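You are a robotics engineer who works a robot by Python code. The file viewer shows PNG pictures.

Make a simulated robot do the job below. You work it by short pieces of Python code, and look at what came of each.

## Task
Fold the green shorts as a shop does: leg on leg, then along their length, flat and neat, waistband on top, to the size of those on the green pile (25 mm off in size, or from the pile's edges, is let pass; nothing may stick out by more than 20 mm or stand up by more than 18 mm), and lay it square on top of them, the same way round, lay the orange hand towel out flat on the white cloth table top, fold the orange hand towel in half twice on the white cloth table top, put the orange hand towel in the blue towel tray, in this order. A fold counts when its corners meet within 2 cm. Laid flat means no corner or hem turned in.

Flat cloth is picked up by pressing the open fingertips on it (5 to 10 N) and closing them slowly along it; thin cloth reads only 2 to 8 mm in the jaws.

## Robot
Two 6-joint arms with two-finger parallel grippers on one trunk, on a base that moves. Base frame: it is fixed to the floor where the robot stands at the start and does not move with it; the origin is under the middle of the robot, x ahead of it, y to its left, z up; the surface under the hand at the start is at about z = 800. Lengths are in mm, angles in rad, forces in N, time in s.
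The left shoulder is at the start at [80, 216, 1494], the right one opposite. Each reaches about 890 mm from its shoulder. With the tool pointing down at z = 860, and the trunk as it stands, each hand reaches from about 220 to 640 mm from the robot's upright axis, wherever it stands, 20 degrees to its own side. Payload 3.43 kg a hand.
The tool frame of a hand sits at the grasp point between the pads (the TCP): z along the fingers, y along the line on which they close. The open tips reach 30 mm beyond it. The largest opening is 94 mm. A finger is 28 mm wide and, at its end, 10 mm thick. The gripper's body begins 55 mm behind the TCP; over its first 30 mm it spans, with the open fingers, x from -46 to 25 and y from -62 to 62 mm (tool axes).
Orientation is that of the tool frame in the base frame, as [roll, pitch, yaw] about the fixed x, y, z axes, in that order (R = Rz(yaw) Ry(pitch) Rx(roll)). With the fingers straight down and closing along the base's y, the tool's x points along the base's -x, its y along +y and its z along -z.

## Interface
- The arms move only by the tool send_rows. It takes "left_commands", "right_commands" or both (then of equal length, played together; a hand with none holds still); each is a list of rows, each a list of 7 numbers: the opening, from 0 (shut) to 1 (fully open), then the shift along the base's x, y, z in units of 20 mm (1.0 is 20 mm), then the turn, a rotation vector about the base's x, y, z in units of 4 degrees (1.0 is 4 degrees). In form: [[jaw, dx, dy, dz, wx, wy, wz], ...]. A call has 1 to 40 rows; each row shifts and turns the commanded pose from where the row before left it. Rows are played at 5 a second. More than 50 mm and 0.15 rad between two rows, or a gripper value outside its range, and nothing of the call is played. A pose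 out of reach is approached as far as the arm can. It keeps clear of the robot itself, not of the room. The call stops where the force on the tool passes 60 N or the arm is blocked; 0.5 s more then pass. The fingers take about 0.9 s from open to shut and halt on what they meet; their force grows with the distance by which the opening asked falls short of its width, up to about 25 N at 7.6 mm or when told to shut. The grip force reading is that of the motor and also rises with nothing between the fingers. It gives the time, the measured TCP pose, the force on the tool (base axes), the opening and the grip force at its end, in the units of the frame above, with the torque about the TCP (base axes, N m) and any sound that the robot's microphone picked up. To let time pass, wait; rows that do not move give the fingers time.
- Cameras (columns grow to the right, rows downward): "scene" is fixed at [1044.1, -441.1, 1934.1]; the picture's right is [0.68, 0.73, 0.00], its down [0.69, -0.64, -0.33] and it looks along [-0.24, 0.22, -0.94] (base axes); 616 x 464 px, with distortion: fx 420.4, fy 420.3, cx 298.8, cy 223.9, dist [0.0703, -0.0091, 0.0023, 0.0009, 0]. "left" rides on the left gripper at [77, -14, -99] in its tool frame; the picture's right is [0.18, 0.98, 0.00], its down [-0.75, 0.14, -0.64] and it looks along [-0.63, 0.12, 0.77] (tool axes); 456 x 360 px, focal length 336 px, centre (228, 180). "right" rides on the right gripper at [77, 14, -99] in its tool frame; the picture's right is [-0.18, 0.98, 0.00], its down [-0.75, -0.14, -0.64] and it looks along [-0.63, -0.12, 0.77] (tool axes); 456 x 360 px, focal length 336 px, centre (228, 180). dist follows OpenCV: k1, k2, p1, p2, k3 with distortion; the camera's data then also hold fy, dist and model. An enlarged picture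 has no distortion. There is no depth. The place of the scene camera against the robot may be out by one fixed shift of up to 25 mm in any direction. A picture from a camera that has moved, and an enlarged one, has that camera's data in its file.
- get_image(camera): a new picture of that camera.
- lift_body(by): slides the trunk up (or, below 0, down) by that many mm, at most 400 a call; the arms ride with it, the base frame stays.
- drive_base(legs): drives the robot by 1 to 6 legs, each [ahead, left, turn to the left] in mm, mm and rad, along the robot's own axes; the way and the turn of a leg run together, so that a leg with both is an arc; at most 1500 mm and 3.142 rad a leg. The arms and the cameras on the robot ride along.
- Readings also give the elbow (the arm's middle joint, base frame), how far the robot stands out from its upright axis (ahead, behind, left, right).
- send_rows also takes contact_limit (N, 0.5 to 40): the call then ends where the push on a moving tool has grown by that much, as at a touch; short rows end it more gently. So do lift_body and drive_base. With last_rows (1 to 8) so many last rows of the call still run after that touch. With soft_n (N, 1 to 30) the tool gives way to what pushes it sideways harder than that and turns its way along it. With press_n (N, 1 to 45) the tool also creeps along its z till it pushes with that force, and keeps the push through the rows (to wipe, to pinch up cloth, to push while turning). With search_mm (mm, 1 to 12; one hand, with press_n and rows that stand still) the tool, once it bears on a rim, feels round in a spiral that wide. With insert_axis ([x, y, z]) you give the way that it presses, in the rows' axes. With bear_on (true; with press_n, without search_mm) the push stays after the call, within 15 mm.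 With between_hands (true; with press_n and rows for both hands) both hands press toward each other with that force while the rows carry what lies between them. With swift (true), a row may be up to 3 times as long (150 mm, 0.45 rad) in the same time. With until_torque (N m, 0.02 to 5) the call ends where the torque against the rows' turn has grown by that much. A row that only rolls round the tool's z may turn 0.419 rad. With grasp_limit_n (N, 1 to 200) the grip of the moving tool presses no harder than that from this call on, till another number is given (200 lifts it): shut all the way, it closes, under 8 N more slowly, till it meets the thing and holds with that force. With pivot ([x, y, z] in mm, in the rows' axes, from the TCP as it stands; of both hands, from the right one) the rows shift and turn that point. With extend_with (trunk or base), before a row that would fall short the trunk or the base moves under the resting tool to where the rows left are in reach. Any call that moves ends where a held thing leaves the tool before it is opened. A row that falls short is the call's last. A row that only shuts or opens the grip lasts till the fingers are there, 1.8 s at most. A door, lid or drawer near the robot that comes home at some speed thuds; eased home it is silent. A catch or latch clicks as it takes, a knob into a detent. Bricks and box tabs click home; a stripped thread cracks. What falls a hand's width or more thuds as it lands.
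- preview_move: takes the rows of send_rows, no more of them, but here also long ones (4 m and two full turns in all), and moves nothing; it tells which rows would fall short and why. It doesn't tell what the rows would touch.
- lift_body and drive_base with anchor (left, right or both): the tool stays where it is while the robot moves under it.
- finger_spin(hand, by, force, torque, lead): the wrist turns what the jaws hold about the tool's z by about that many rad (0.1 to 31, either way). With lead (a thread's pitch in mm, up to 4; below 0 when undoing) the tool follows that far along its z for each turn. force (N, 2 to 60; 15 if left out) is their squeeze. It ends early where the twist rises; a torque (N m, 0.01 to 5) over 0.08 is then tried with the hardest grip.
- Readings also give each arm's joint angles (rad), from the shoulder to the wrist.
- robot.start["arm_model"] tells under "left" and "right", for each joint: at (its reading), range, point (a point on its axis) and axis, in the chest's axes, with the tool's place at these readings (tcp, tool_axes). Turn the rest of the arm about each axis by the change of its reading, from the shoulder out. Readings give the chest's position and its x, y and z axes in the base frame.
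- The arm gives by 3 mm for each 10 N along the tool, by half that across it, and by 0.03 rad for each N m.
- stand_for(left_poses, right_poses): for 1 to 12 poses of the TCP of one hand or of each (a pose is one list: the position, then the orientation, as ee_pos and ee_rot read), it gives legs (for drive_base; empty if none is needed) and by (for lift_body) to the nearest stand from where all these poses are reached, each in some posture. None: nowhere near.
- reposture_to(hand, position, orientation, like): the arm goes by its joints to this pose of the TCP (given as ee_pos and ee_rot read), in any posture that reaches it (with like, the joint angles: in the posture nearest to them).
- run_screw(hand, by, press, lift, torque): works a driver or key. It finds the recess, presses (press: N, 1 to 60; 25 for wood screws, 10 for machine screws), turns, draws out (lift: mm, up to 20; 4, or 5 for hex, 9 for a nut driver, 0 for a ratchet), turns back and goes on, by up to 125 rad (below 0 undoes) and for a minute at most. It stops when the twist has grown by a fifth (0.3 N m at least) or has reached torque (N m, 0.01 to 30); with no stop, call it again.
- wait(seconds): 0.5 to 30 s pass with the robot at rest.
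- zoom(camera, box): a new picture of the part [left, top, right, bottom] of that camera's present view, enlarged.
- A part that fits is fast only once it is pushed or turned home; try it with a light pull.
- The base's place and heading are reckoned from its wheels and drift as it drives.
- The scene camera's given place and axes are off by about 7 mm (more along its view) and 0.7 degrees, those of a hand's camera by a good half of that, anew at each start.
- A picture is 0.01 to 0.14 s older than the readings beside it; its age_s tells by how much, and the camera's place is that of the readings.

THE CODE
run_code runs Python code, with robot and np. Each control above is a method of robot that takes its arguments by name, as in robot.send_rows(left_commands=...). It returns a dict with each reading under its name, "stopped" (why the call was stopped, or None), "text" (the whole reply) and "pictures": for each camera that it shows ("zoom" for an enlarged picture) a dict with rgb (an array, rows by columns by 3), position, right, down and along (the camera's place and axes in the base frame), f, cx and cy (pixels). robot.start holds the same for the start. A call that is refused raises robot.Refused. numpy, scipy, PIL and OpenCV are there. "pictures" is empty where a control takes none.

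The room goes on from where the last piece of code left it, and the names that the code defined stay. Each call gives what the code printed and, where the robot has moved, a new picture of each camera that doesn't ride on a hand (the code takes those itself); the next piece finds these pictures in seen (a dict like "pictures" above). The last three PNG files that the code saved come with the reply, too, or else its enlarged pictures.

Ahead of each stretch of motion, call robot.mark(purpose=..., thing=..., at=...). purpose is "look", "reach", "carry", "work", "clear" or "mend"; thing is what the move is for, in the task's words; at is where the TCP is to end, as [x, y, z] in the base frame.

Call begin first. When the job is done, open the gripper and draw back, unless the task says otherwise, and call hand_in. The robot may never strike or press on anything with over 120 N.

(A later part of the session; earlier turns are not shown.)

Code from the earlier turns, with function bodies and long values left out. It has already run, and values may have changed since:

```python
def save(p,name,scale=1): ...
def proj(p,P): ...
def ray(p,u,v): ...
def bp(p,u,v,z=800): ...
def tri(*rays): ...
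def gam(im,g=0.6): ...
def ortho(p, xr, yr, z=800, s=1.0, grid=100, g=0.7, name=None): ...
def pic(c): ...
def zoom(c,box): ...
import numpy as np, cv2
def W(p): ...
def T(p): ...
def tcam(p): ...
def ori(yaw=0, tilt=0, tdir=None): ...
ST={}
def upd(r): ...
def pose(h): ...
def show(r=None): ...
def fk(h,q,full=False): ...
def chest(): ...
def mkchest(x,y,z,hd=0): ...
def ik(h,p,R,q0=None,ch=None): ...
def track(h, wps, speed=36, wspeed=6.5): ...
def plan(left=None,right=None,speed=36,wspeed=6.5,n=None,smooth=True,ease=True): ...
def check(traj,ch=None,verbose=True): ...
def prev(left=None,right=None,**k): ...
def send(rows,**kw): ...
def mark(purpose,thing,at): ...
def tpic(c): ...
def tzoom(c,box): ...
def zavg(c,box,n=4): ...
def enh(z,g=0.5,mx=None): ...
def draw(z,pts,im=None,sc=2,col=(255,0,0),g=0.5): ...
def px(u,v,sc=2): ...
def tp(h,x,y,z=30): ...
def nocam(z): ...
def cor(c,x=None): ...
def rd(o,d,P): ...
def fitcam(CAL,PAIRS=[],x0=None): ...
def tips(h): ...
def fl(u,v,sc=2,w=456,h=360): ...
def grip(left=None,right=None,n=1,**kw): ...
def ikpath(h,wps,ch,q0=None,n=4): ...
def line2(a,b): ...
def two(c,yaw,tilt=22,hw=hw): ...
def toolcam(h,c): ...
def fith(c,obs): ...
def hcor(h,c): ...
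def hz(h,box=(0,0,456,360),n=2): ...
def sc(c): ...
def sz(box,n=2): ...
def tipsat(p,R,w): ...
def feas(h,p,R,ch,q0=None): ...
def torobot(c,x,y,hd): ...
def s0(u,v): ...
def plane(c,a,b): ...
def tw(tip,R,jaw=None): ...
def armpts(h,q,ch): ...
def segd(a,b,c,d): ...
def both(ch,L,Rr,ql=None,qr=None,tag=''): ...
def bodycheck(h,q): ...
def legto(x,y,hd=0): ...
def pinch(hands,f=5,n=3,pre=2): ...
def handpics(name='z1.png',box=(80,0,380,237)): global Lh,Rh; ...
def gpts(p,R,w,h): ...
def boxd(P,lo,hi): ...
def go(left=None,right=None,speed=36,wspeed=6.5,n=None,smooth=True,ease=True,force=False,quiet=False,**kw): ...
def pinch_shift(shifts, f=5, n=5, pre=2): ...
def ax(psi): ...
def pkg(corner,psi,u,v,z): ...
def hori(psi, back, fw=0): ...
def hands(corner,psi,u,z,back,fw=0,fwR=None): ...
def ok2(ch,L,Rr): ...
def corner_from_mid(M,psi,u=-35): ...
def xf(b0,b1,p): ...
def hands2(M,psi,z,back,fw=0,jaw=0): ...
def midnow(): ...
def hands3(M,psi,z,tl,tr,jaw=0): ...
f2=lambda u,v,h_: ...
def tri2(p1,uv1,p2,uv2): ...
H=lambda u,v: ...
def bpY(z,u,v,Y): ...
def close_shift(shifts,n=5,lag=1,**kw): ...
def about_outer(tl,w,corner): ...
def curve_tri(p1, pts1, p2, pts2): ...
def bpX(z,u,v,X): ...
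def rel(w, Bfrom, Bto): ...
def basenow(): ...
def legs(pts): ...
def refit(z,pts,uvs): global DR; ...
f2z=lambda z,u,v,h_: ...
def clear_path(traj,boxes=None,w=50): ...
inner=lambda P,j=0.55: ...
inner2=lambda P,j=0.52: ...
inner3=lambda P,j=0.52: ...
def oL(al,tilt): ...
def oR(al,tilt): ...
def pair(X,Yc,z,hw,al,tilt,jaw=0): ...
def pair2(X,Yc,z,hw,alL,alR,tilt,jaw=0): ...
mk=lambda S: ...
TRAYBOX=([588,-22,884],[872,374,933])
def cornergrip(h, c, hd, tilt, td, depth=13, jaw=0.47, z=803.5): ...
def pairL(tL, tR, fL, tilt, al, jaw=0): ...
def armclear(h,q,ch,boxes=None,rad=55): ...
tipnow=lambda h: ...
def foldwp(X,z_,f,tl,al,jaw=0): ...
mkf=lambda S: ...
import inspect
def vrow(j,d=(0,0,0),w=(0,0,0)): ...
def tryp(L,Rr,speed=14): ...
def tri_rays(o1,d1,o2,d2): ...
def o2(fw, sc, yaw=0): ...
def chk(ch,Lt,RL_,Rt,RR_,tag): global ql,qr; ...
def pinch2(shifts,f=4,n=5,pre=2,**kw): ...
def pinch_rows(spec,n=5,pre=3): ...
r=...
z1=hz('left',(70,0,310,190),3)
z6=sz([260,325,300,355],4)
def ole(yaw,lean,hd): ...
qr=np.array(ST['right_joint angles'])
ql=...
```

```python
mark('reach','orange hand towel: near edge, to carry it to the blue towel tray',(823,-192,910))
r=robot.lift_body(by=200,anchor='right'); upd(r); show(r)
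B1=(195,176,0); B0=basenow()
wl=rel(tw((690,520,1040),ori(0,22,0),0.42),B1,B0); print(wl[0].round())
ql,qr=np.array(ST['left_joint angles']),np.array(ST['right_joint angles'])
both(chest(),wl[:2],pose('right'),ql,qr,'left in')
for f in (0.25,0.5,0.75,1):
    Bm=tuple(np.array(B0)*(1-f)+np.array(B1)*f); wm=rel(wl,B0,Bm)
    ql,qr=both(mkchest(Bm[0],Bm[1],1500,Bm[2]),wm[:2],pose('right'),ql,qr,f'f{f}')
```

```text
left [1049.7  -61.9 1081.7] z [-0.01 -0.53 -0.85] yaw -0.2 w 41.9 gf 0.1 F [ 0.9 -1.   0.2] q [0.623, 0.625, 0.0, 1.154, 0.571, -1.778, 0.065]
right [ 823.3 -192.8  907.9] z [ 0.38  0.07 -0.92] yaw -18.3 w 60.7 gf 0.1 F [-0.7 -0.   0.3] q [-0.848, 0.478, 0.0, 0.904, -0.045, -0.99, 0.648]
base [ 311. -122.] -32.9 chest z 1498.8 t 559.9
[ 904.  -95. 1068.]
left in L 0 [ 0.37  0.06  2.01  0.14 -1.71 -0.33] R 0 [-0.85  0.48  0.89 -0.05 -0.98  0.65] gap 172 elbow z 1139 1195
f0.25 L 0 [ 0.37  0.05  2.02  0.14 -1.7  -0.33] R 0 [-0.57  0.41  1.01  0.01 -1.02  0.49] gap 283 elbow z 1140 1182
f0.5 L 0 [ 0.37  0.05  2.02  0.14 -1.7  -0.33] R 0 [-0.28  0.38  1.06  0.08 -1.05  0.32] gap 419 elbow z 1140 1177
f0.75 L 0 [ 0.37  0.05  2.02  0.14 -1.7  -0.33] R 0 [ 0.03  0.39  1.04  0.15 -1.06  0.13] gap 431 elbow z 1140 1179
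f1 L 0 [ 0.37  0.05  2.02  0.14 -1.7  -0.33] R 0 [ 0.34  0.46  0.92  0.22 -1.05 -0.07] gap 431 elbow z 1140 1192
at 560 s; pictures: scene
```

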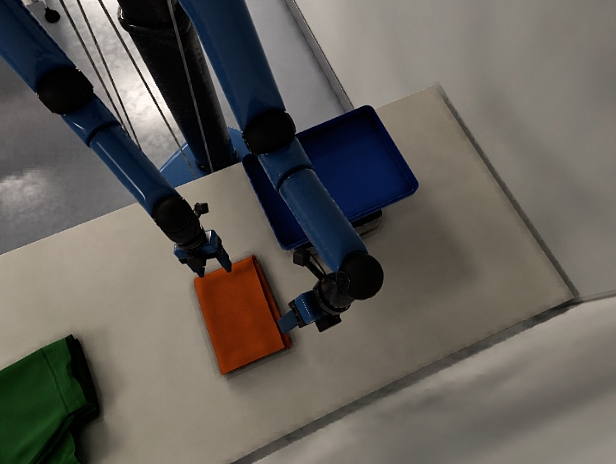

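```python
r=go(left=[wl],speed=36,quiet=True)
r=robot.drive_base(legs=[[float(x) for x in legto(*B1)]],anchor='right'); upd(r); show(r)
zr=hz('right'); save(enh(zr),'a.png',1.5)
ortho(dict(zr,rgb=enh(zr)),(770,1000),(-320,-60),812,3,grid=20,g=1,name='b.png')
zs=sz([160,235,330,385],3)
ortho(dict(zs,rgb=enh(zs)),(780,1120),(-350,-0),815,2.2,grid=50,g=1,name='c.png')
```

```text
left [ 677.   529.8 1069.7] z [ 0.38  0.   -0.93] yaw 0.2 w 39.8 gf 0.0 F [-0.   0.6 -0.2] q [0.37, 0.056, 0.0, 2.016, 0.14, -1.705, -0.326]
right [ 823.  -184.7  909.2] z [ 0.38  0.07 -0.92] yaw -17.9 w 60.7 gf 0.1 F [-0.6 -0.2  0.1] q [0.346, 0.469, 0.0, 0.922, 0.223, -1.056, -0.072]
base [191. 187.] 0.3 chest z 1498.6 t 569.1
at 569 s; pictures: scene, a.png, b.png, c.png
```

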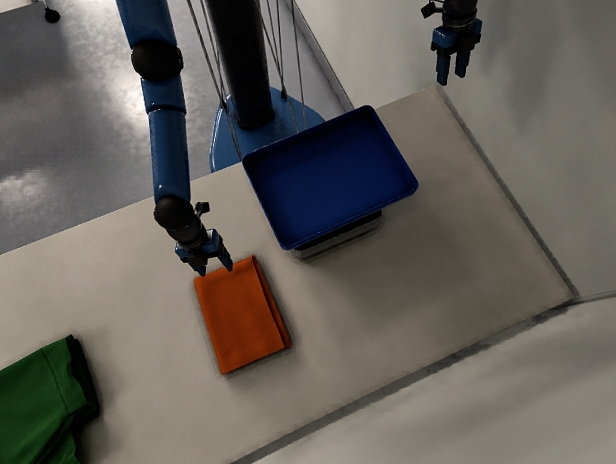

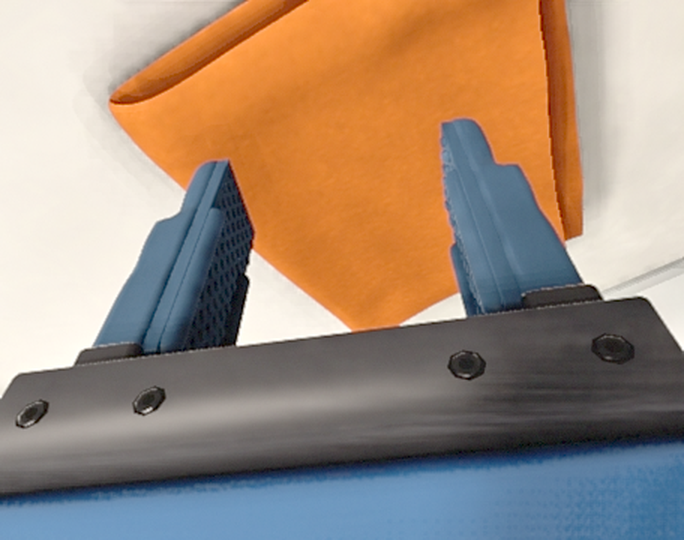

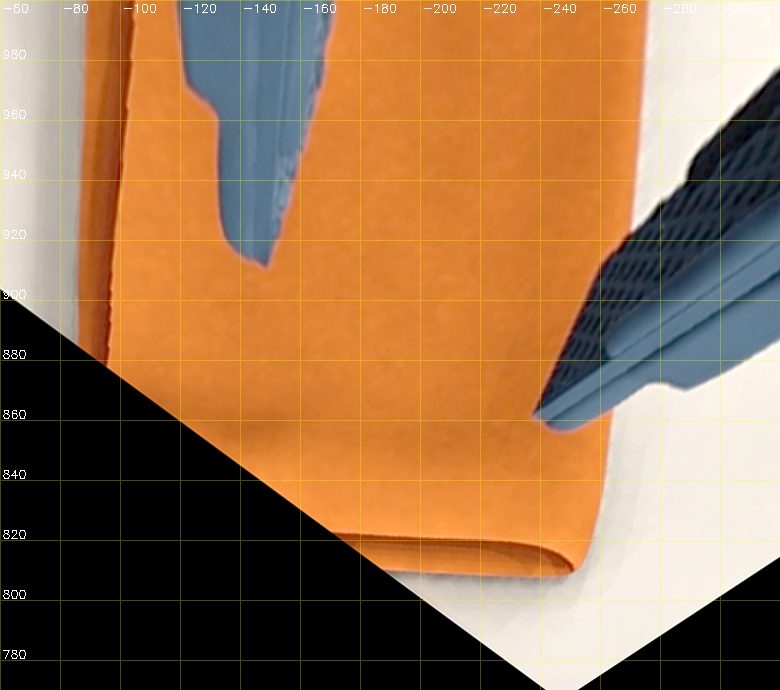

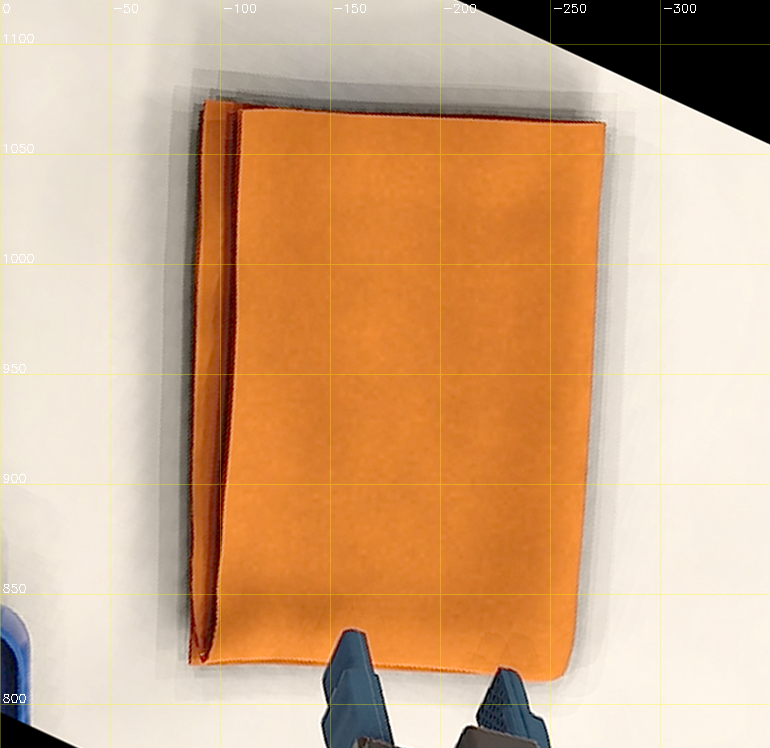

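```python
YAW=-92.5; HD=-2.5
mark('reach','orange hand towel: near edge',(838,-175,870))
r=go(right=[tw((838,-178,866),ori(-58,15,-2),0.78),tw((842.5,-175.5,840),ori(YAW,8.6,HD),0.85)],speed=30,wspeed=7)
print(tipnow('right'))
zr=hz('right'); save(enh(zr),'a.png',1.5)
ortho(dict(zr,rgb=enh(zr)),(770,920),(-280,-110),805,4.5,grid=10,g=1,name='b.png'); print(zr['position'])
```

```text
right n 12 maxerr 13.0 at 12 qend [ 0.26  0.81  0.    0.22  0.04 -0.84  1.33] maxdq 0.21
Traceback (most recent call last):
  File "code284", line 3, in <module>
    r=go(right=[tw((838,-178,866),ori(-58,15,-2),0.78),tw((842.5,-175.5,840),ori(YAW,8.6,HD),0.85)],speed=30,wspeed=7)
  File "code73", line 7, in go
    check(traj); raise RuntimeError('nothing moved: '+t[:700])
                 ^^^^^^^^^^^^^^^^^^^^^^^^^^^^^^^^^^^^^^^^^^^^^
RuntimeError: nothing moved: right hand would fall short: row 10, 11 (row 10: the arm is stretched; short by 5.0 mm and 0.052 rad; the last pose is in reach with the trunk moved by -150.0 mm; with extend_with the robot looks for a place from which the rows are in reach)
at 569 s; pictures: scene
```

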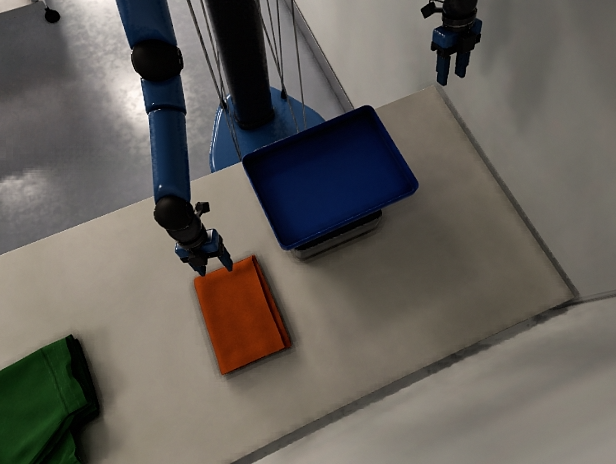

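```python
r=robot.lift_body(by=-95,anchor='right'); upd(r)
r=go(right=[tw((838,-178,866),ori(-58,15,-2),0.78),tw((842.5,-175.5,840),ori(YAW,8.6,HD),0.85)],speed=30,wspeed=7)
print(tipnow('right'))
zr=hz('right'); save(enh(zr),'a.png',1.5)
ortho(dict(zr,rgb=enh(zr)),(770,920),(-280,-110),805,4.5,grid=10,g=1,name='b.png'); print(zr['position'])
```

```text
left [677.4 529.7 973.2] z [ 0.38  0.   -0.93] yaw 0.2 w 39.8 gf 0.1 F [ 0.1 -0.1 -0.4] q [0.372, 0.052, 0.0, 2.011, 0.14, -1.698, -0.328]
right [ 836.5 -175.7  867.7] z [ 0.15 -0.01 -0.99] yaw -92.5 w 79.9 gf 0.2 F [-0.4 -0.   1.1] q [0.265, 0.616, 0.0, 0.881, 0.031, -1.351, 1.346]
base [191. 187.] 0.3 chest z 1405.2 t 573.9
[ 840.9533241  -175.97142313  838.03064704]
[838.42986631 -99.88037766 972.09220106]
at 574 s; pictures: scene, a.png, b.png
```

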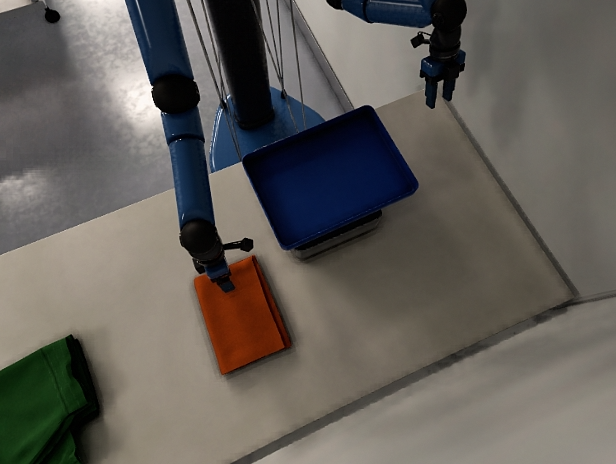

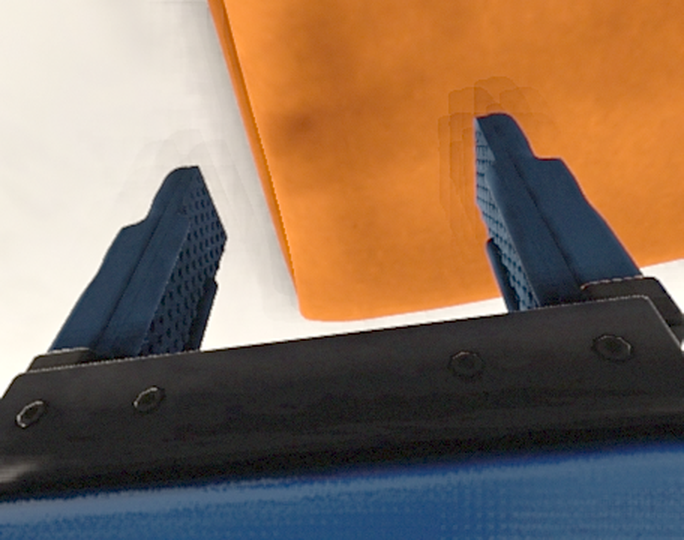

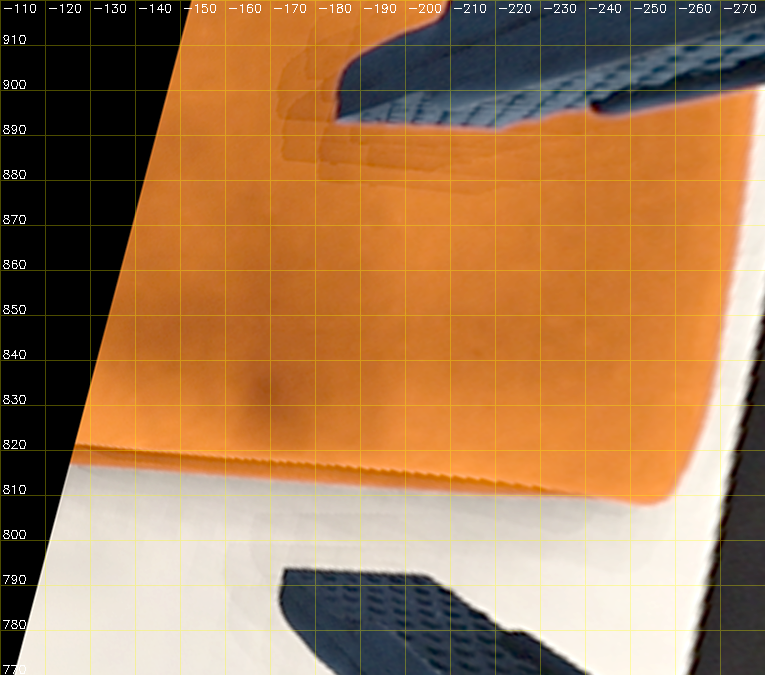

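```python
mark('reach','orange hand towel: pinch the near edge',(858,-177,838))
r=go(right=[tw((844,-176,822),ori(YAW,8.6,HD),0.85),tw((844,-176,811),ori(YAW,8.6,HD),0.85)],speed=10,quiet=True)
t0=tipnow('right'); print(t0)
from scipy.spatial.transform import Rotation as Rot
u=np.array([np.cos(np.radians(HD)),np.sin(np.radians(HD)),0]); ez=np.array([0,0,1.])
def tcp_for(g,th):
    yp=u*np.cos(np.radians(th))+ez*np.sin(np.radians(th)); R=ori(YAW,th,HD)
    return -g/2*yp-30*R[:,2],R
gs=np.linspace(80,30,11); ths=np.degrees(np.arcsin(13/(gs+7)))
P=[tcp_for(g,t) for g,t in zip(gs,ths)]
steps=[(P[i+1][0]-P[i][0],np.degrees(Rot.from_matrix(P[i+1][1]@P[i][1].T).as_rotvec())) for i in range(10)]
js=[0.85]*3+list(gs[1:]/94)+[0.2,0.0]
mv=[((0,0,0),(0,0,0))]*4+steps+[((0,0,0),(0,0,0))]
rows=[vrow(j,d,w) for j,(d,w) in zip(js,mv)]
print(len(js),len(mv),ths.round(1),(P[-1][0]-P[0][0]).round(1))
t=robot.preview_move(right_commands=rows)['text']; print(t[:200])
if 'every row is in reach' in t:
    r=send({'right_commands':rows},press_n=5,grasp_limit_n=16); show(r); print(tipnow('right'))
    zr=hz('right'); save(enh(zr),'a.png',1.5)
    zs=sz([160,235,330,385],3); save(enh(zs),'b.png',1.5)
    ortho(dict(zs,rgb=enh(zs)),(780,1120),(-350,-0),815,2.2,grid=50,g=1,name='c.png')
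```

```text
[ 845.98144823 -175.84881376  811.83064704]
15 15 [ 8.6  9.1  9.7 10.4 11.2 12.1 13.2 14.5 16.1 18.  20.6] [19.4 -0.8 -0.9]
every row is in reach
left [676.9 530.  973.4] z [ 0.38  0.   -0.93] yaw 0.2 w 39.8 gf 0.0 F [-0.4  0.7 -0.7] q [0.372, 0.052, 0.0, 2.011, 0.14, -1.698, -0.328]
right [ 860.4 -178.   837.3] z [ 0.36 -0.02 -0.93] yaw -92.3 w 22.8 gf 11.5 F [-0.7 -0.5  5.1] q [0.272, 0.585, 0.0, 0.801, 0.091, -1.03, 1.311]
base [191. 187.] 0.3 chest z 1406.4 t 579.0
[ 871.11334719 -178.56742465  809.28286264]
at 579 s; pictures: scene, a.png, b.png, c.png
```

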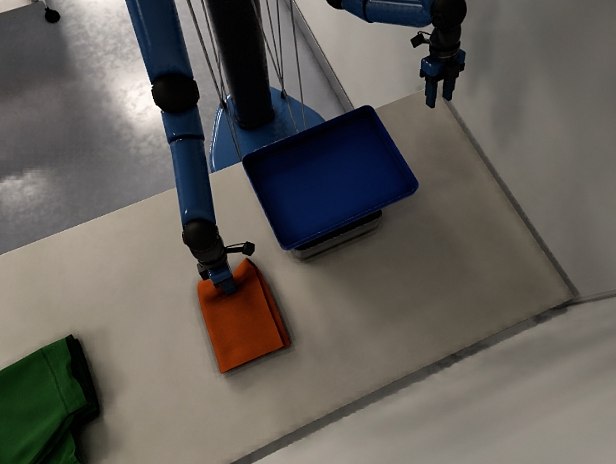

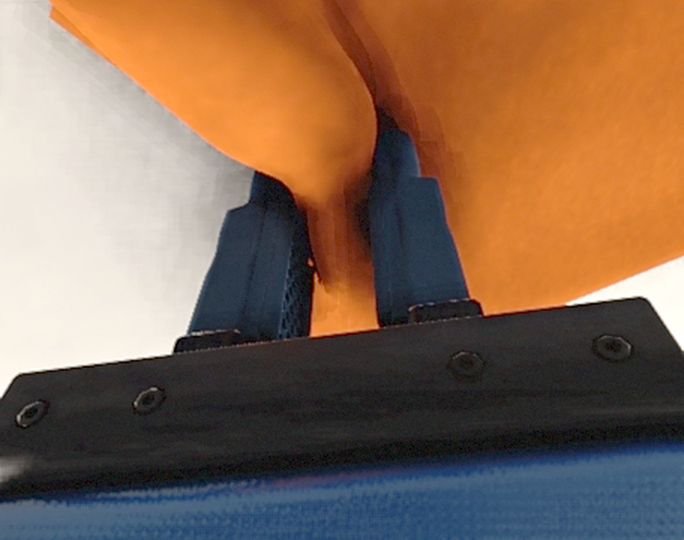

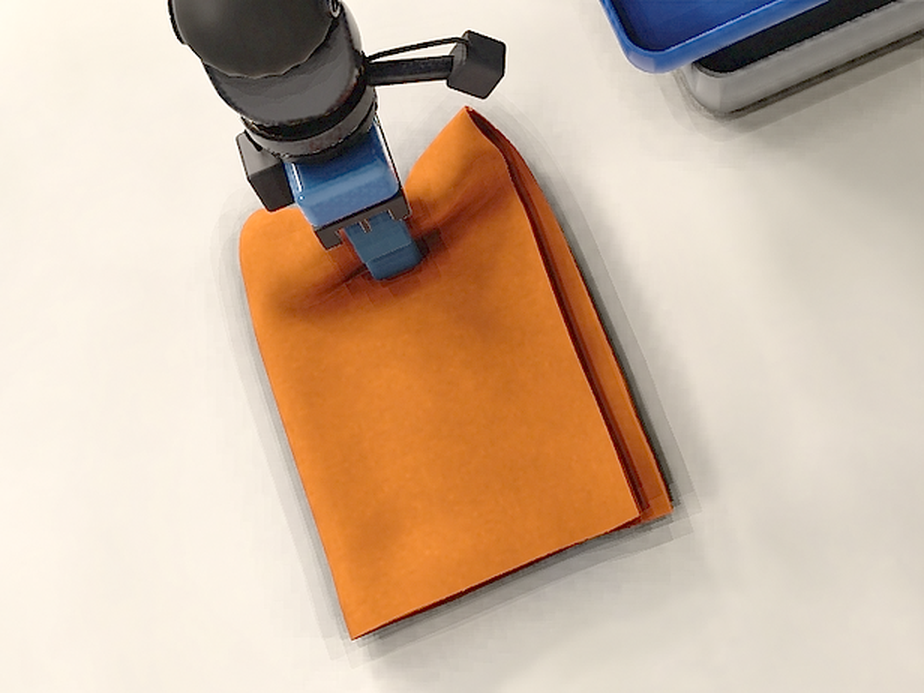

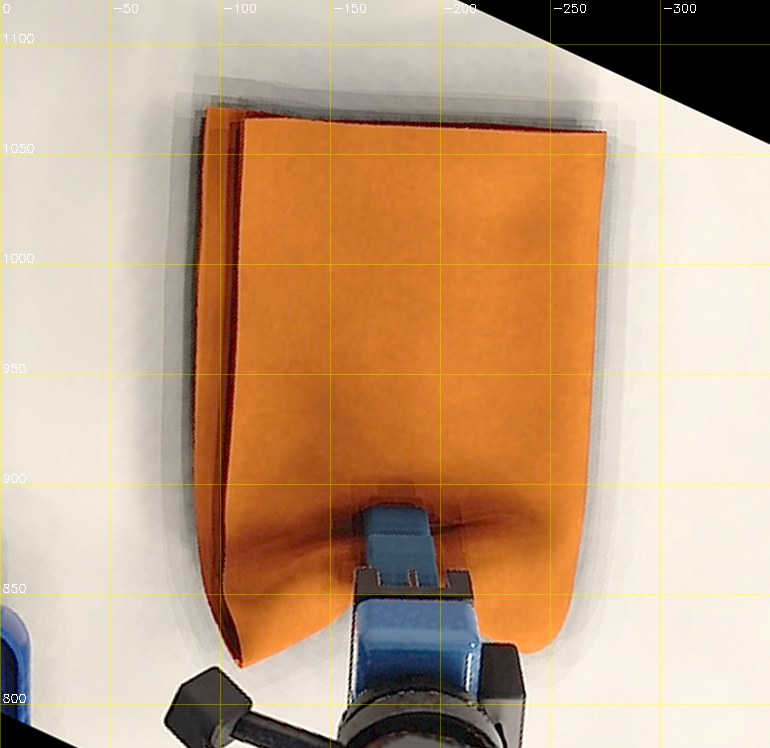

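```python
mark('carry','orange hand towel',(880,-178,935))
r=go(right=[tw((873,-178.5,845),ori(YAW,21,HD),0),tw((890,-179,905),ori(YAW,20,HD),0)],speed=18)
zr=hz('right'); save(enh(zr),'a.png',1.5)
zs=sz([160,235,330,385],3); save(enh(zs),'b.png',1.5)
zl=hz('left'); save(enh(zl),'c.png',1.5)
```

```text
left [677.5 529.8 973.2] z [ 0.38  0.   -0.93] yaw 0.2 w 39.8 gf 0.0 F [-0.3  0.1  1.2] q [0.372, 0.052, 0.0, 2.011, 0.14, -1.698, -0.328]
right [ 878.4 -178.4  932.2] z [ 0.34 -0.01 -0.94] yaw -92.7 w 20.1 gf 13.3 F [-0.6  0.1  0. ] q [0.267, 0.606, 0.0, 1.066, 0.084, -1.332, 1.347]
base [191. 187.] 0.3 chest z 1405.5 t 580.9
at 581 s; pictures: scene, a.png, b.png, c.png
```

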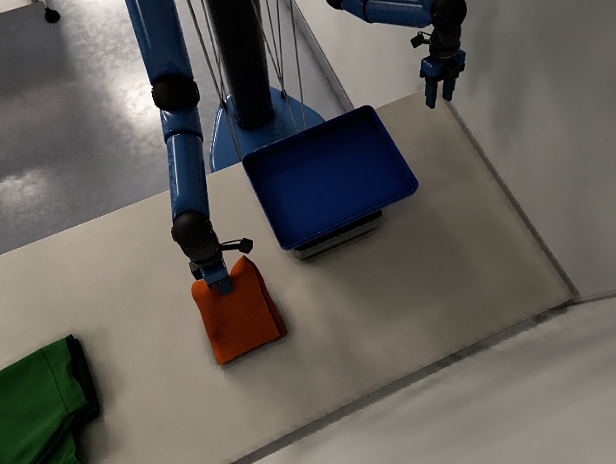

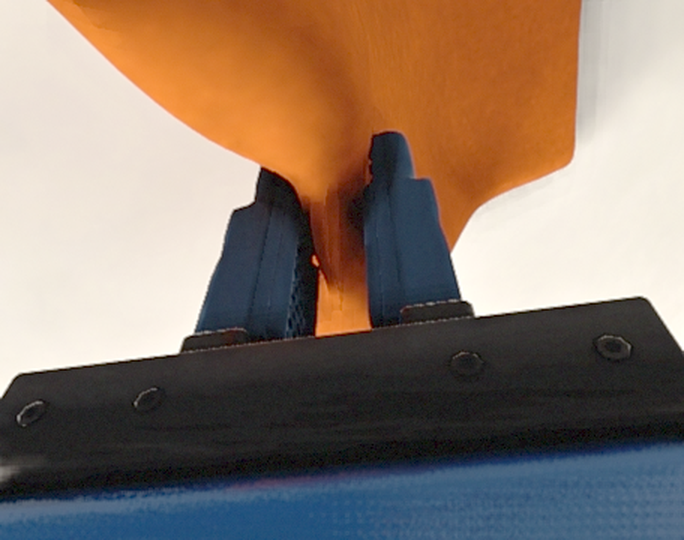

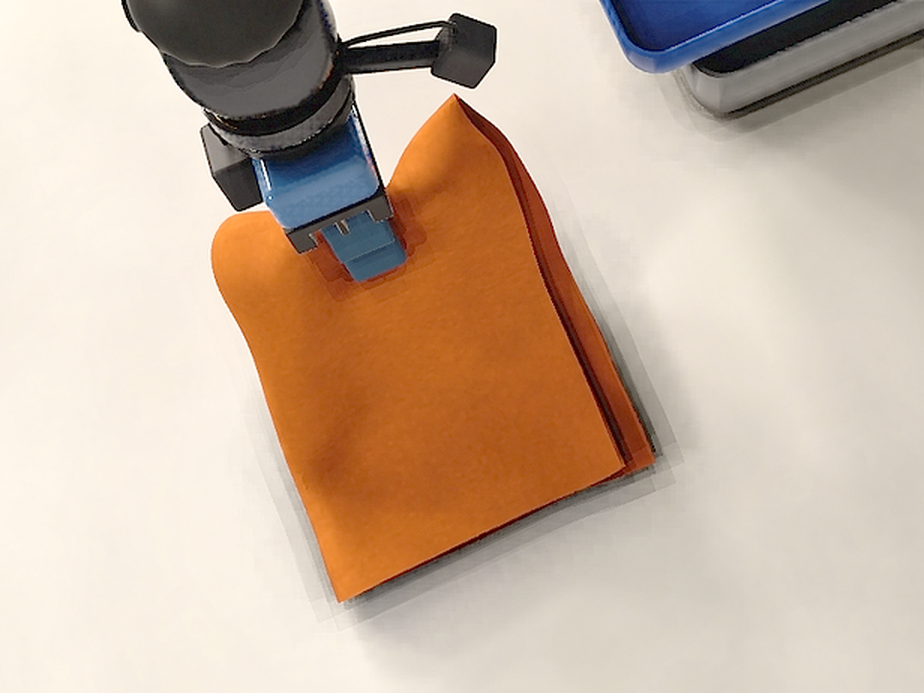

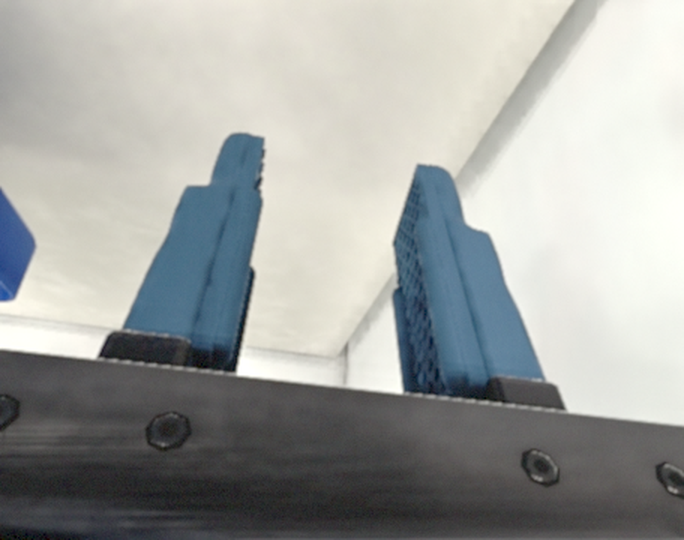

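```python
zt=sz([225,90,435,275],3)
ortho(dict(zt,rgb=enh(zt)),(560,900),(-50,400),932,2,grid=50,g=1,name='a.png')
c1=mkchest(191,187,1500,0.3)
q=np.array(ST['right_joint angles']); ql=np.array(ST['left_joint angles'])
Lp=(pose('left')[0]+[0,0,95],pose('left')[1])
for tag,tip,R in [('up',(890,-179,1000),ori(YAW,20,HD)),('high',(880,-165,1120),ori(-85,18,5)),('high2',(850,-90,1160),ori(-65,18,15)),('mid',(790,90,1160),ori(-35,16,35)),('over',(735,300,1140),ori(-3,12,55)),('touch',(732,312,1090),ori(0,12,85)),('drape',(732,215,985),ori(0,18,90)),('lay',(732,120,898),ori(0,21,90))]:
    w=tw(tip,R)
    ql,q=both(c1,Lp,w[:2],ql,q,tag)
    print('      clear',armclear('right',q,c1))
w=tw((732,120,898),ori(0,21,90)); G=gpts(w[0],w[1],70,'right'); print(G[np.argsort(G[:,2])].round())
```

```text
up L 0 [ 0.36  0.05  2.01  0.14 -1.7  -0.32] R 0 [ 0.27  0.61  1.06  0.08 -1.33  1.34] gap 431 elbow z 1140 1225
      clear 249
high L 0 [ 0.36  0.05  2.01  0.14 -1.7  -0.32] R 0 [ 0.27  0.67  1.36  0.11 -1.73  1.26] gap 431 elbow z 1140 1238
      clear 266
high2 L 0 [ 0.36  0.05  2.01  0.14 -1.7  -0.32] R 0 [ 0.16  0.61  1.6   0.13 -1.92  1.04] gap 431 elbow z 1140 1224
      clear 250
mid L 0 [ 0.36  0.05  2.01  0.14 -1.7  -0.32] R 6 [-0.17  0.5   1.79  0.13 -2.01  0.86] gap 428 elbow z 1140 1200
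      clear 235
over L 0 [ 0.36  0.05  2.01  0.14 -1.7  -0.32] R 0 [-0.58  0.61  1.55  0.08 -1.96  0.68] gap 251 elbow z 1140 1224
      clear 259
touch L 0 [ 0.36  0.05  2.01  0.14 -1.7  -0.32] R 0 [-0.56  0.6   1.39  0.17 -1.86  0.63] gap 235 elbow z 1140 1223
      clear 258
drape L 0 [ 0.36  0.05  2.01  0.14 -1.7  -0.32] R 0 [-0.35  0.39  1.39  0.3  -1.66  0.4 ] gap 333 elbow z 1140 1179
      clear 205
lay L 0 [ 0.36  0.05  2.01  0.14 -1.7  -0.32] R 0 [-0.13  0.32  1.21  0.36 -1.48  0.11] gap 431 elbow z 1140 1168
      clear 129
[[ 746.   78.  882.]
 [ 718.   78.  882.]
 [ 718.   64.  898.]
 [ 746.   64.  898.]
 [ 718.  162.  914.]
 [ 746.  162.  914.]
 [ 718.   48.  935.]
 [ 746.   48.  935.]
 [ 718.  161.  935.]
 [ 746.  161.  935.]
 [ 778.   32.  955.]
 [ 754.   32.  955.]
 [ 707.   32.  955.]
 [ 731.   32.  955.]
 [ 718.   36.  957.]
 [ 746.   36.  957.]
 [ 754.   61.  966.]
 [ 731.   61.  966.]
 [ 778.   61.  966.]
 [ 707.   61.  966.]
 [ 754.   26.  969.]
 [ 731.   26.  969.]
 [ 778.   26.  969.]
 [ 707.   26.  969.]
 [ 718.  149.  973.]
 [ 746.  149.  973.]
 [ 778.   90.  977.]
 [ 731.   90.  977.]
 [ 754.   90.  977.]
 [ 707.   90.  977.]
 [ 754.   55.  980.]
 [ 778.   55.  980.]
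 [ 707.   55.  980.]
 [ 731.   55.  980.]
 [ 778.   21.  983.]
 [ 754.   21.  983.]
 [ 731.   21.  983.]
 [ 707.   21.  983.]
 [ 778.  118.  988.]
 [ 754.  118.  988.]
 [ 707.  118.  988.]
 [ 731.  118.  988.]
 [ 731.   84.  991.]
 [ 707.   84.  991.]
 [ 778.   84.  991.]
 [ 754.   84.  991.]
 [ 707.   50.  994.]
 [ 731.   50.  994.]
 [ 778.   50.  994.]
 [ 754.   50.  994.]
 [ 675.   75.  998.]
 [ 635.   75.  998.]
 [ 746.  143.  998.]
 [ 718.  143.  998.]
 [ 707.  147. 1000.]
 [ 778.  147. 1000.]
 [ 754.  147. 1000.]
 [ 731.  147. 1000.]
 [ 731.  113. 1002.]
 [ 707.  113. 1002.]
 [ 754.  113. 1002.]
 [ 778.  113. 1002.]
 [ 707.   79. 1005.]
 [ 731.   79. 1005.]
 [ 778.   79. 1005.]
 [ 754.   79. 1005.]
 [ 731.   12. 1006.]
 [ 707.   12. 1006.]
 [ 754.   12. 1006.]
 [ 778.   12. 1006.]
 [ 675.  113. 1012.]
 [ 635.  113. 1012.]
 [ 707.  142. 1014.]
 [ 754.  142. 1014.]
 [ 778.  142. 1014.]
 [ 731.  142. 1014.]
 [ 731.  108. 1016.]
 [ 754.  108. 1016.]
 [ 778.  108. 1016.]
 [ 707.  108. 1016.]
 [ 754.   41. 1018.]
 [ 707.   41. 1018.]
 [ 778.   41. 1018.]
 [ 731.   41. 1018.]
 [ 754.  137. 1028.]
 [ 778.  137. 1028.]
 [ 707.  137. 1028.]
 [ 731.  137. 1028.]
 [ 731.   70. 1029.]
 [ 778.   70. 1029.]
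 [ 707.   70. 1029.]
 [ 754.   70. 1029.]
 [ 675.   61. 1035.]
 [ 635.   61. 1035.]
 [ 778.   99. 1040.]
 [ 731.   99. 1040.]
 [ 754.   99. 1040.]
 [ 707.   99. 1040.]
 [ 675.   98. 1049.]
 [ 635.   98. 1049.]
 [ 754.  128. 1051.]
 [ 778.  128. 1051.]
 [ 731.  128. 1051.]
 [ 707.  128. 1051.]]
at 581 s; pictures: a.png
```

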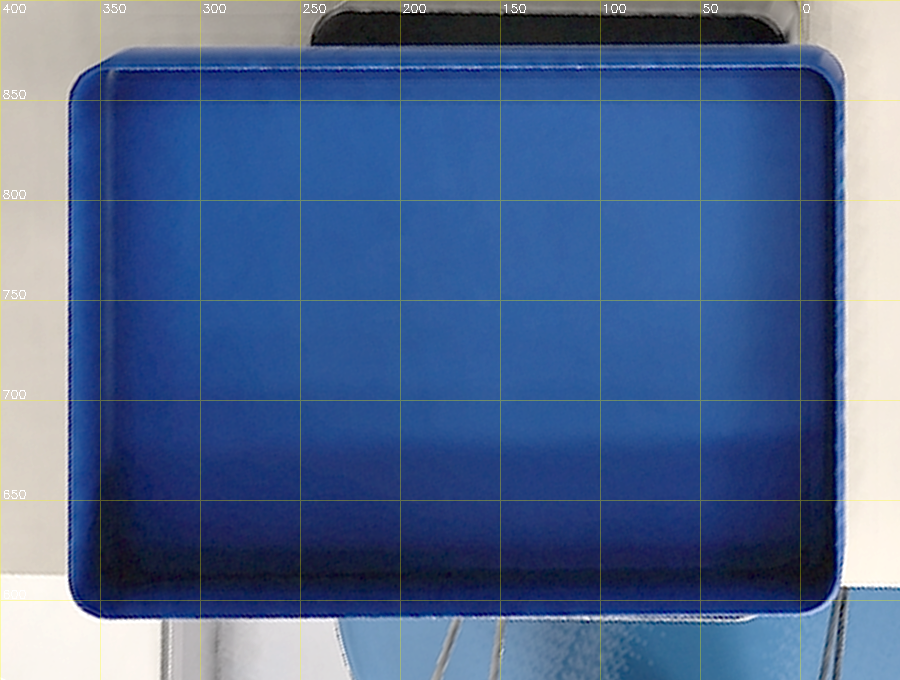

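```python
mark('carry','orange hand towel to the blue towel tray',(728,300,1160))
r=robot.lift_body(by=95); upd(r)
wps=[tw((890,-178,1060),ori(-91,18,0),0),tw((878,-160,1130),ori(-83,18,5),0),tw((848,-85,1160),ori(-64,19,12),0),tw((790,90,1160),ori(-34,19,28),0),tw((745,240,1150),ori(-10,16,42),0),tw((733,300,1128),ori(0,12,70),0)]
r=go(right=wps,speed=26,wspeed=5)
upd(robot.wait(seconds=1.0)); print(tipnow('right'))
zt=sz([225,60,445,275],3); save(enh(zt),'a.png',1.5)
zr=hz('right'); zl=hz('left'); save(np.hstack([enh(zl),enh(zr)]),'b.png',1.5)
```

```text
left [ 677.1  529.8 1068. ] z [ 0.38  0.   -0.93] yaw 0.2 w 39.8 gf 0.0 F [-0.8 -0.8 -0.6] q [0.37, 0.056, 0.0, 2.016, 0.14, -1.709, -0.326]
right [ 730.5  294.8 1158.7] z [ 0.08  0.2  -0.98] yaw 0.1 w 16.6 gf 14.2 F [-0.3 -0.3 -0.9] q [-0.572, 0.611, 0.0, 1.517, 0.133, -1.953, 0.639]
base [191. 187.] 0.3 chest z 1497.4 t 588.6
[ 733.06282091  300.73378419 1129.26643436]
at 591 s; pictures: scene, a.png, b.png
```

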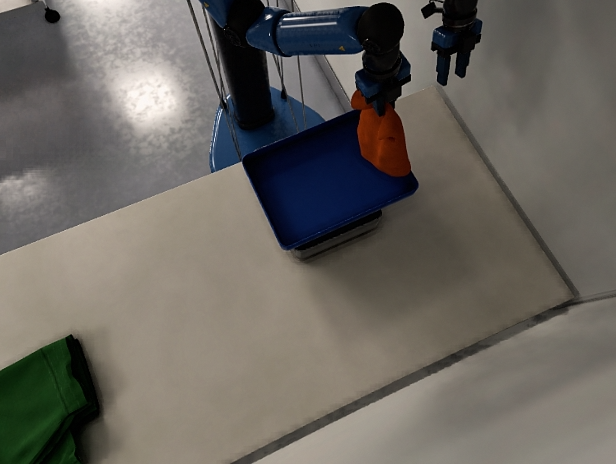

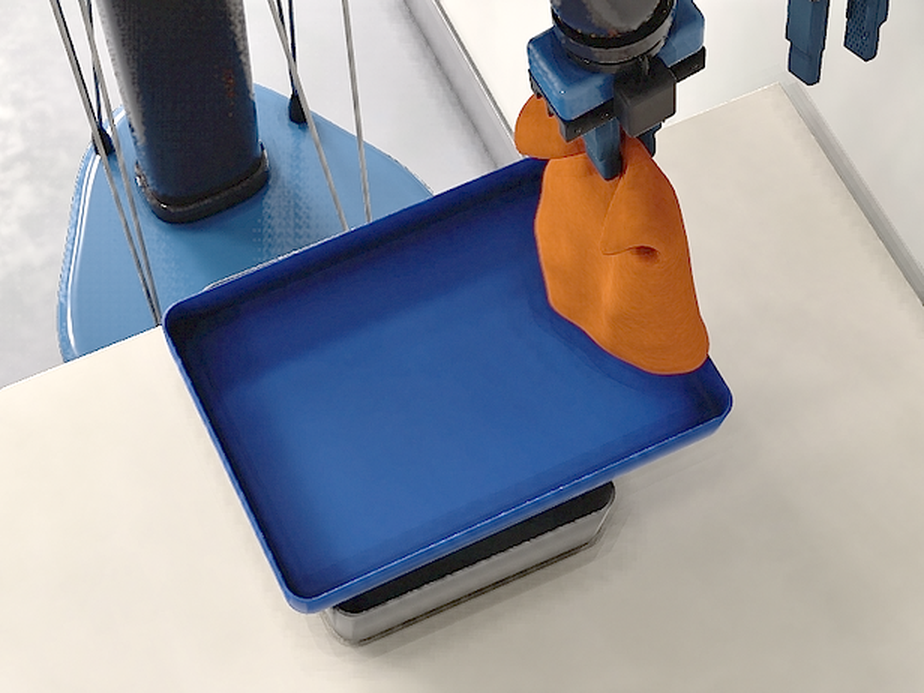

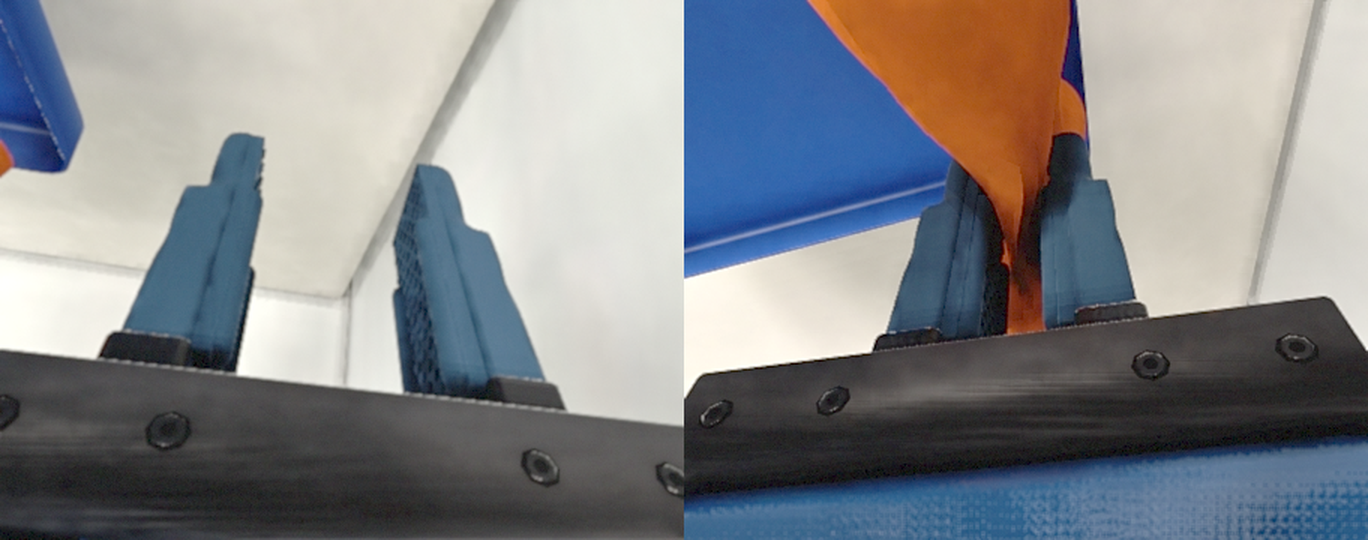

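```python
z7=sz([335,75,435,185],4); save(enh(z7),'a.png',1.8)
for h in (915,925,935): print(h,[bp(zt,u/1.5,v/1.5,h).round() for u,v in ((550,305),(620,362),(670,374),(708,360))])
z2=hz('right',(120,0,330,230),3); save(enh(z2),'b.png',2)
```

```text
915 [array([716., 279., 915.]), array([786., 306., 915.]), array([812., 337., 915.]), array([814., 371., 915.])]
925 [array([720., 275., 925.]), array([789., 302., 925.]), array([815., 333., 925.]), array([817., 367., 925.])]
935 [array([724., 271., 935.]), array([793., 298., 935.]), array([819., 329., 935.]), array([821., 362., 935.])]
at 592 s; pictures: a.png, b.png
```

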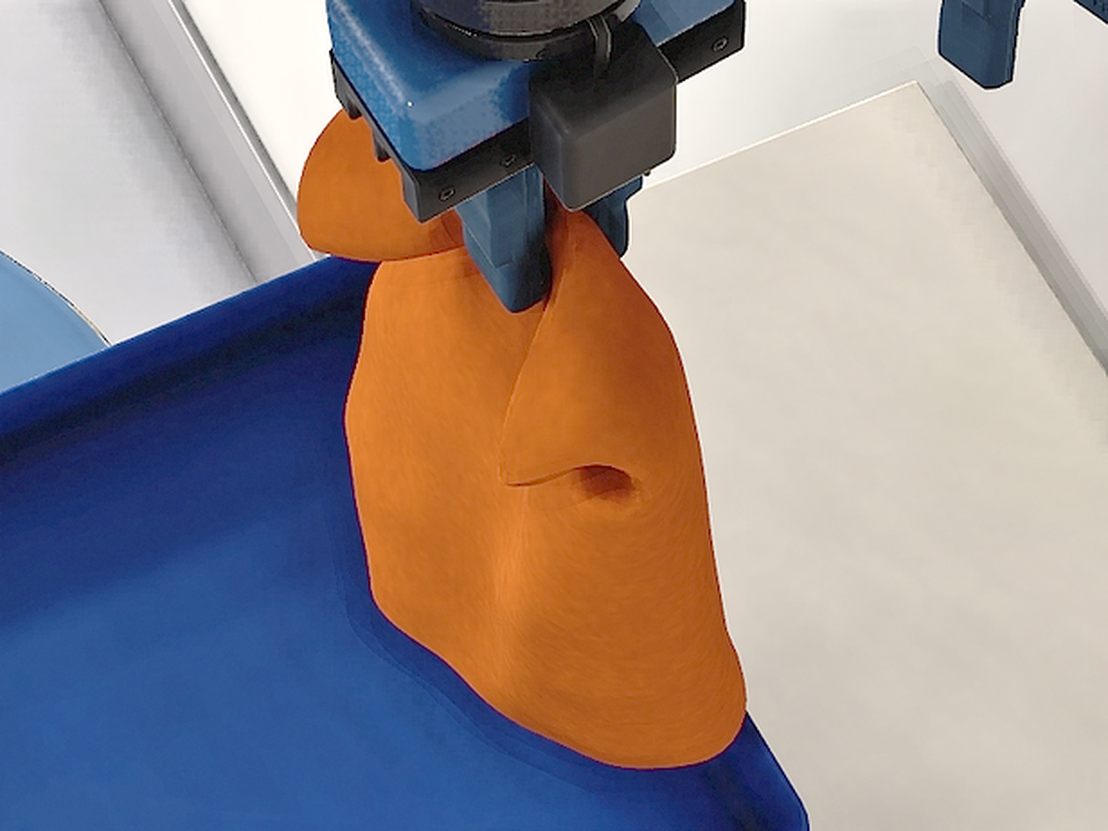

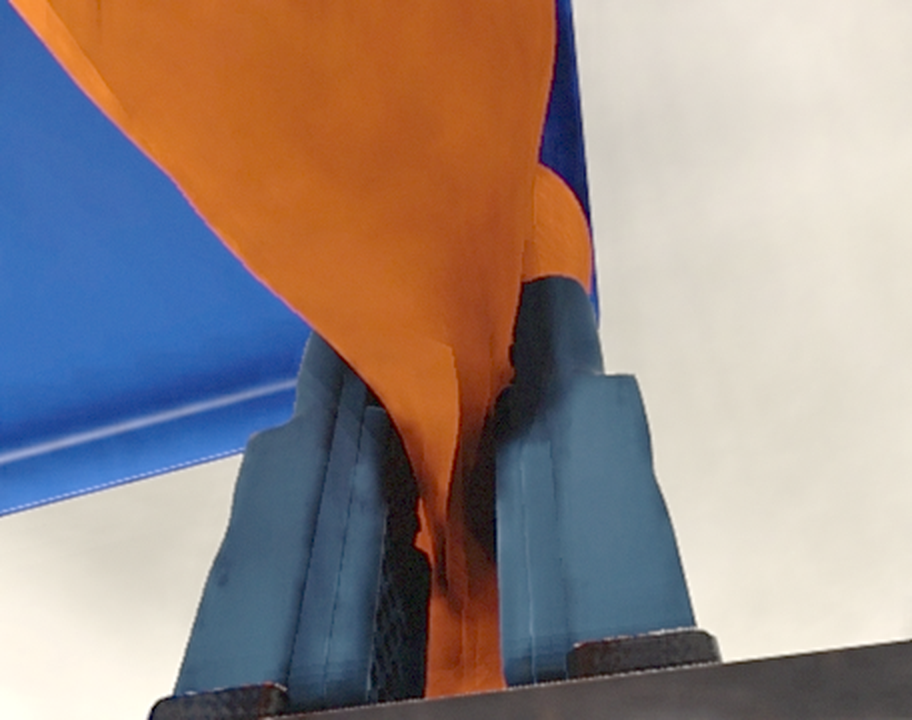

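```python
z8=sz([343,86,398,128],6); save(enh(z8,0.7),'a.png',1.8)
z9=hz('right',(100,0,330,181),4); save(enh(z9,0.8),'b.png',2)
z10=hz('left',(0,40,90,150),3); save(enh(z10),'c.png',1.2)
print(ST['right_grip_width'],ST['right_wrist_torque'])
```

```text
16.6 [0.0, 0.05, -0.1]
at 592 s; pictures: a.png, b.png, c.png
```

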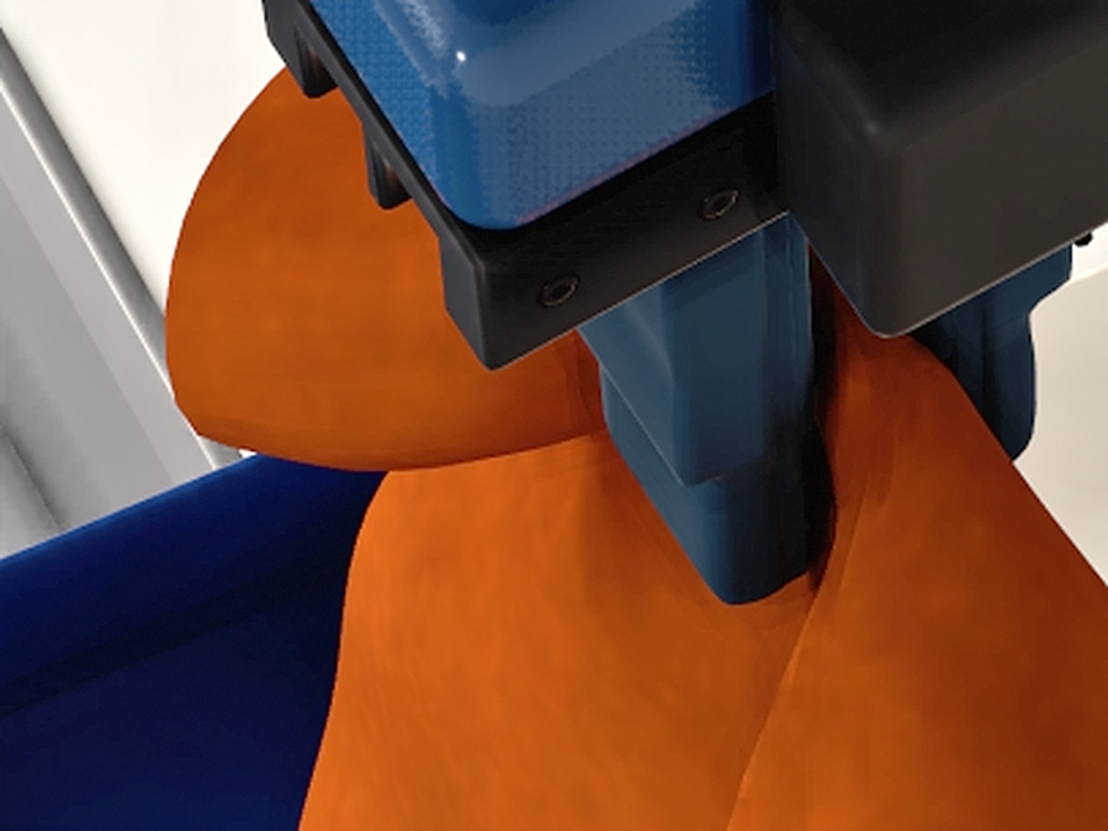

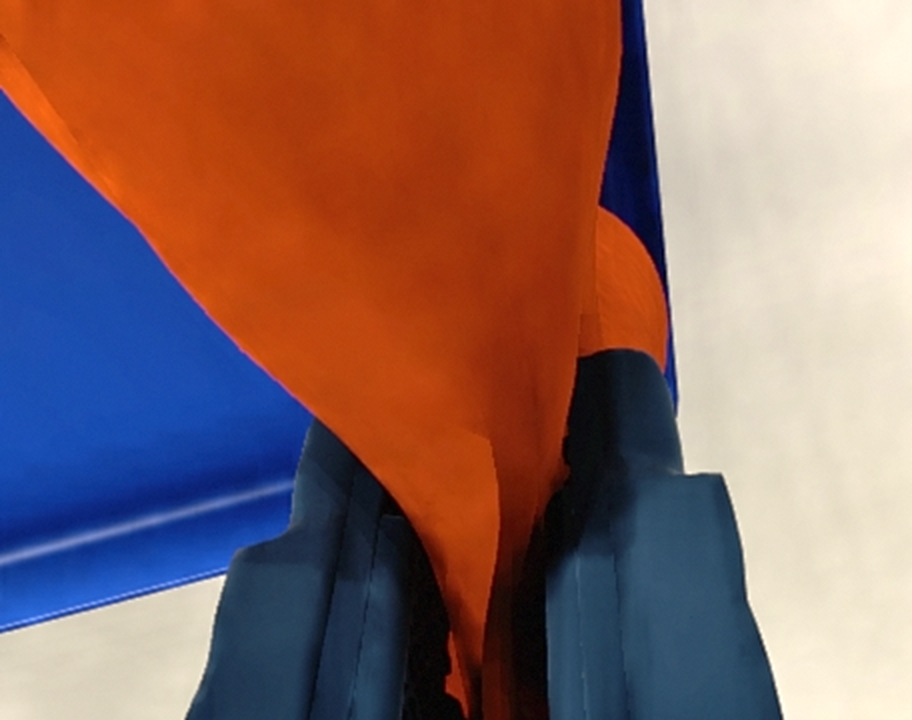

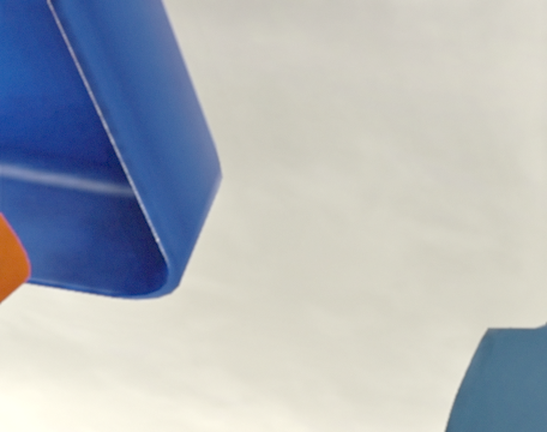

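```python
print(tri_rays(*ray(z10,29/1.2,268/1.2),*ray(z7,745/1.8,705/1.8)))
print(tri_rays(*ray(z10,29/1.2,268/1.2),*ray(z7,728/1.8,630/1.8)))
print(tri_rays(*ray(z9,665/2,310/2),*ray(z7,728/1.8,630/1.8)))
for h in (900,930,960): print(h,bp(z9,665/2,310/2,h).round(),bp(z10,29/1.2,268/1.2,h).round())
```

```text
(array([819.3, 361.8, 952.5]), np.float64(11.0))
(array([799.1, 369. , 963.9]), np.float64(20.2))
(array([799.3, 355.8, 978.8]), np.float64(5.0))
900 [844. 378. 900.] [900. 318. 900.]
930 [827. 370. 930.] [856. 345. 930.]
960 [811. 363. 960.] [813. 372. 960.]
at 592 s; pictures: none, as the robot has not moved
```

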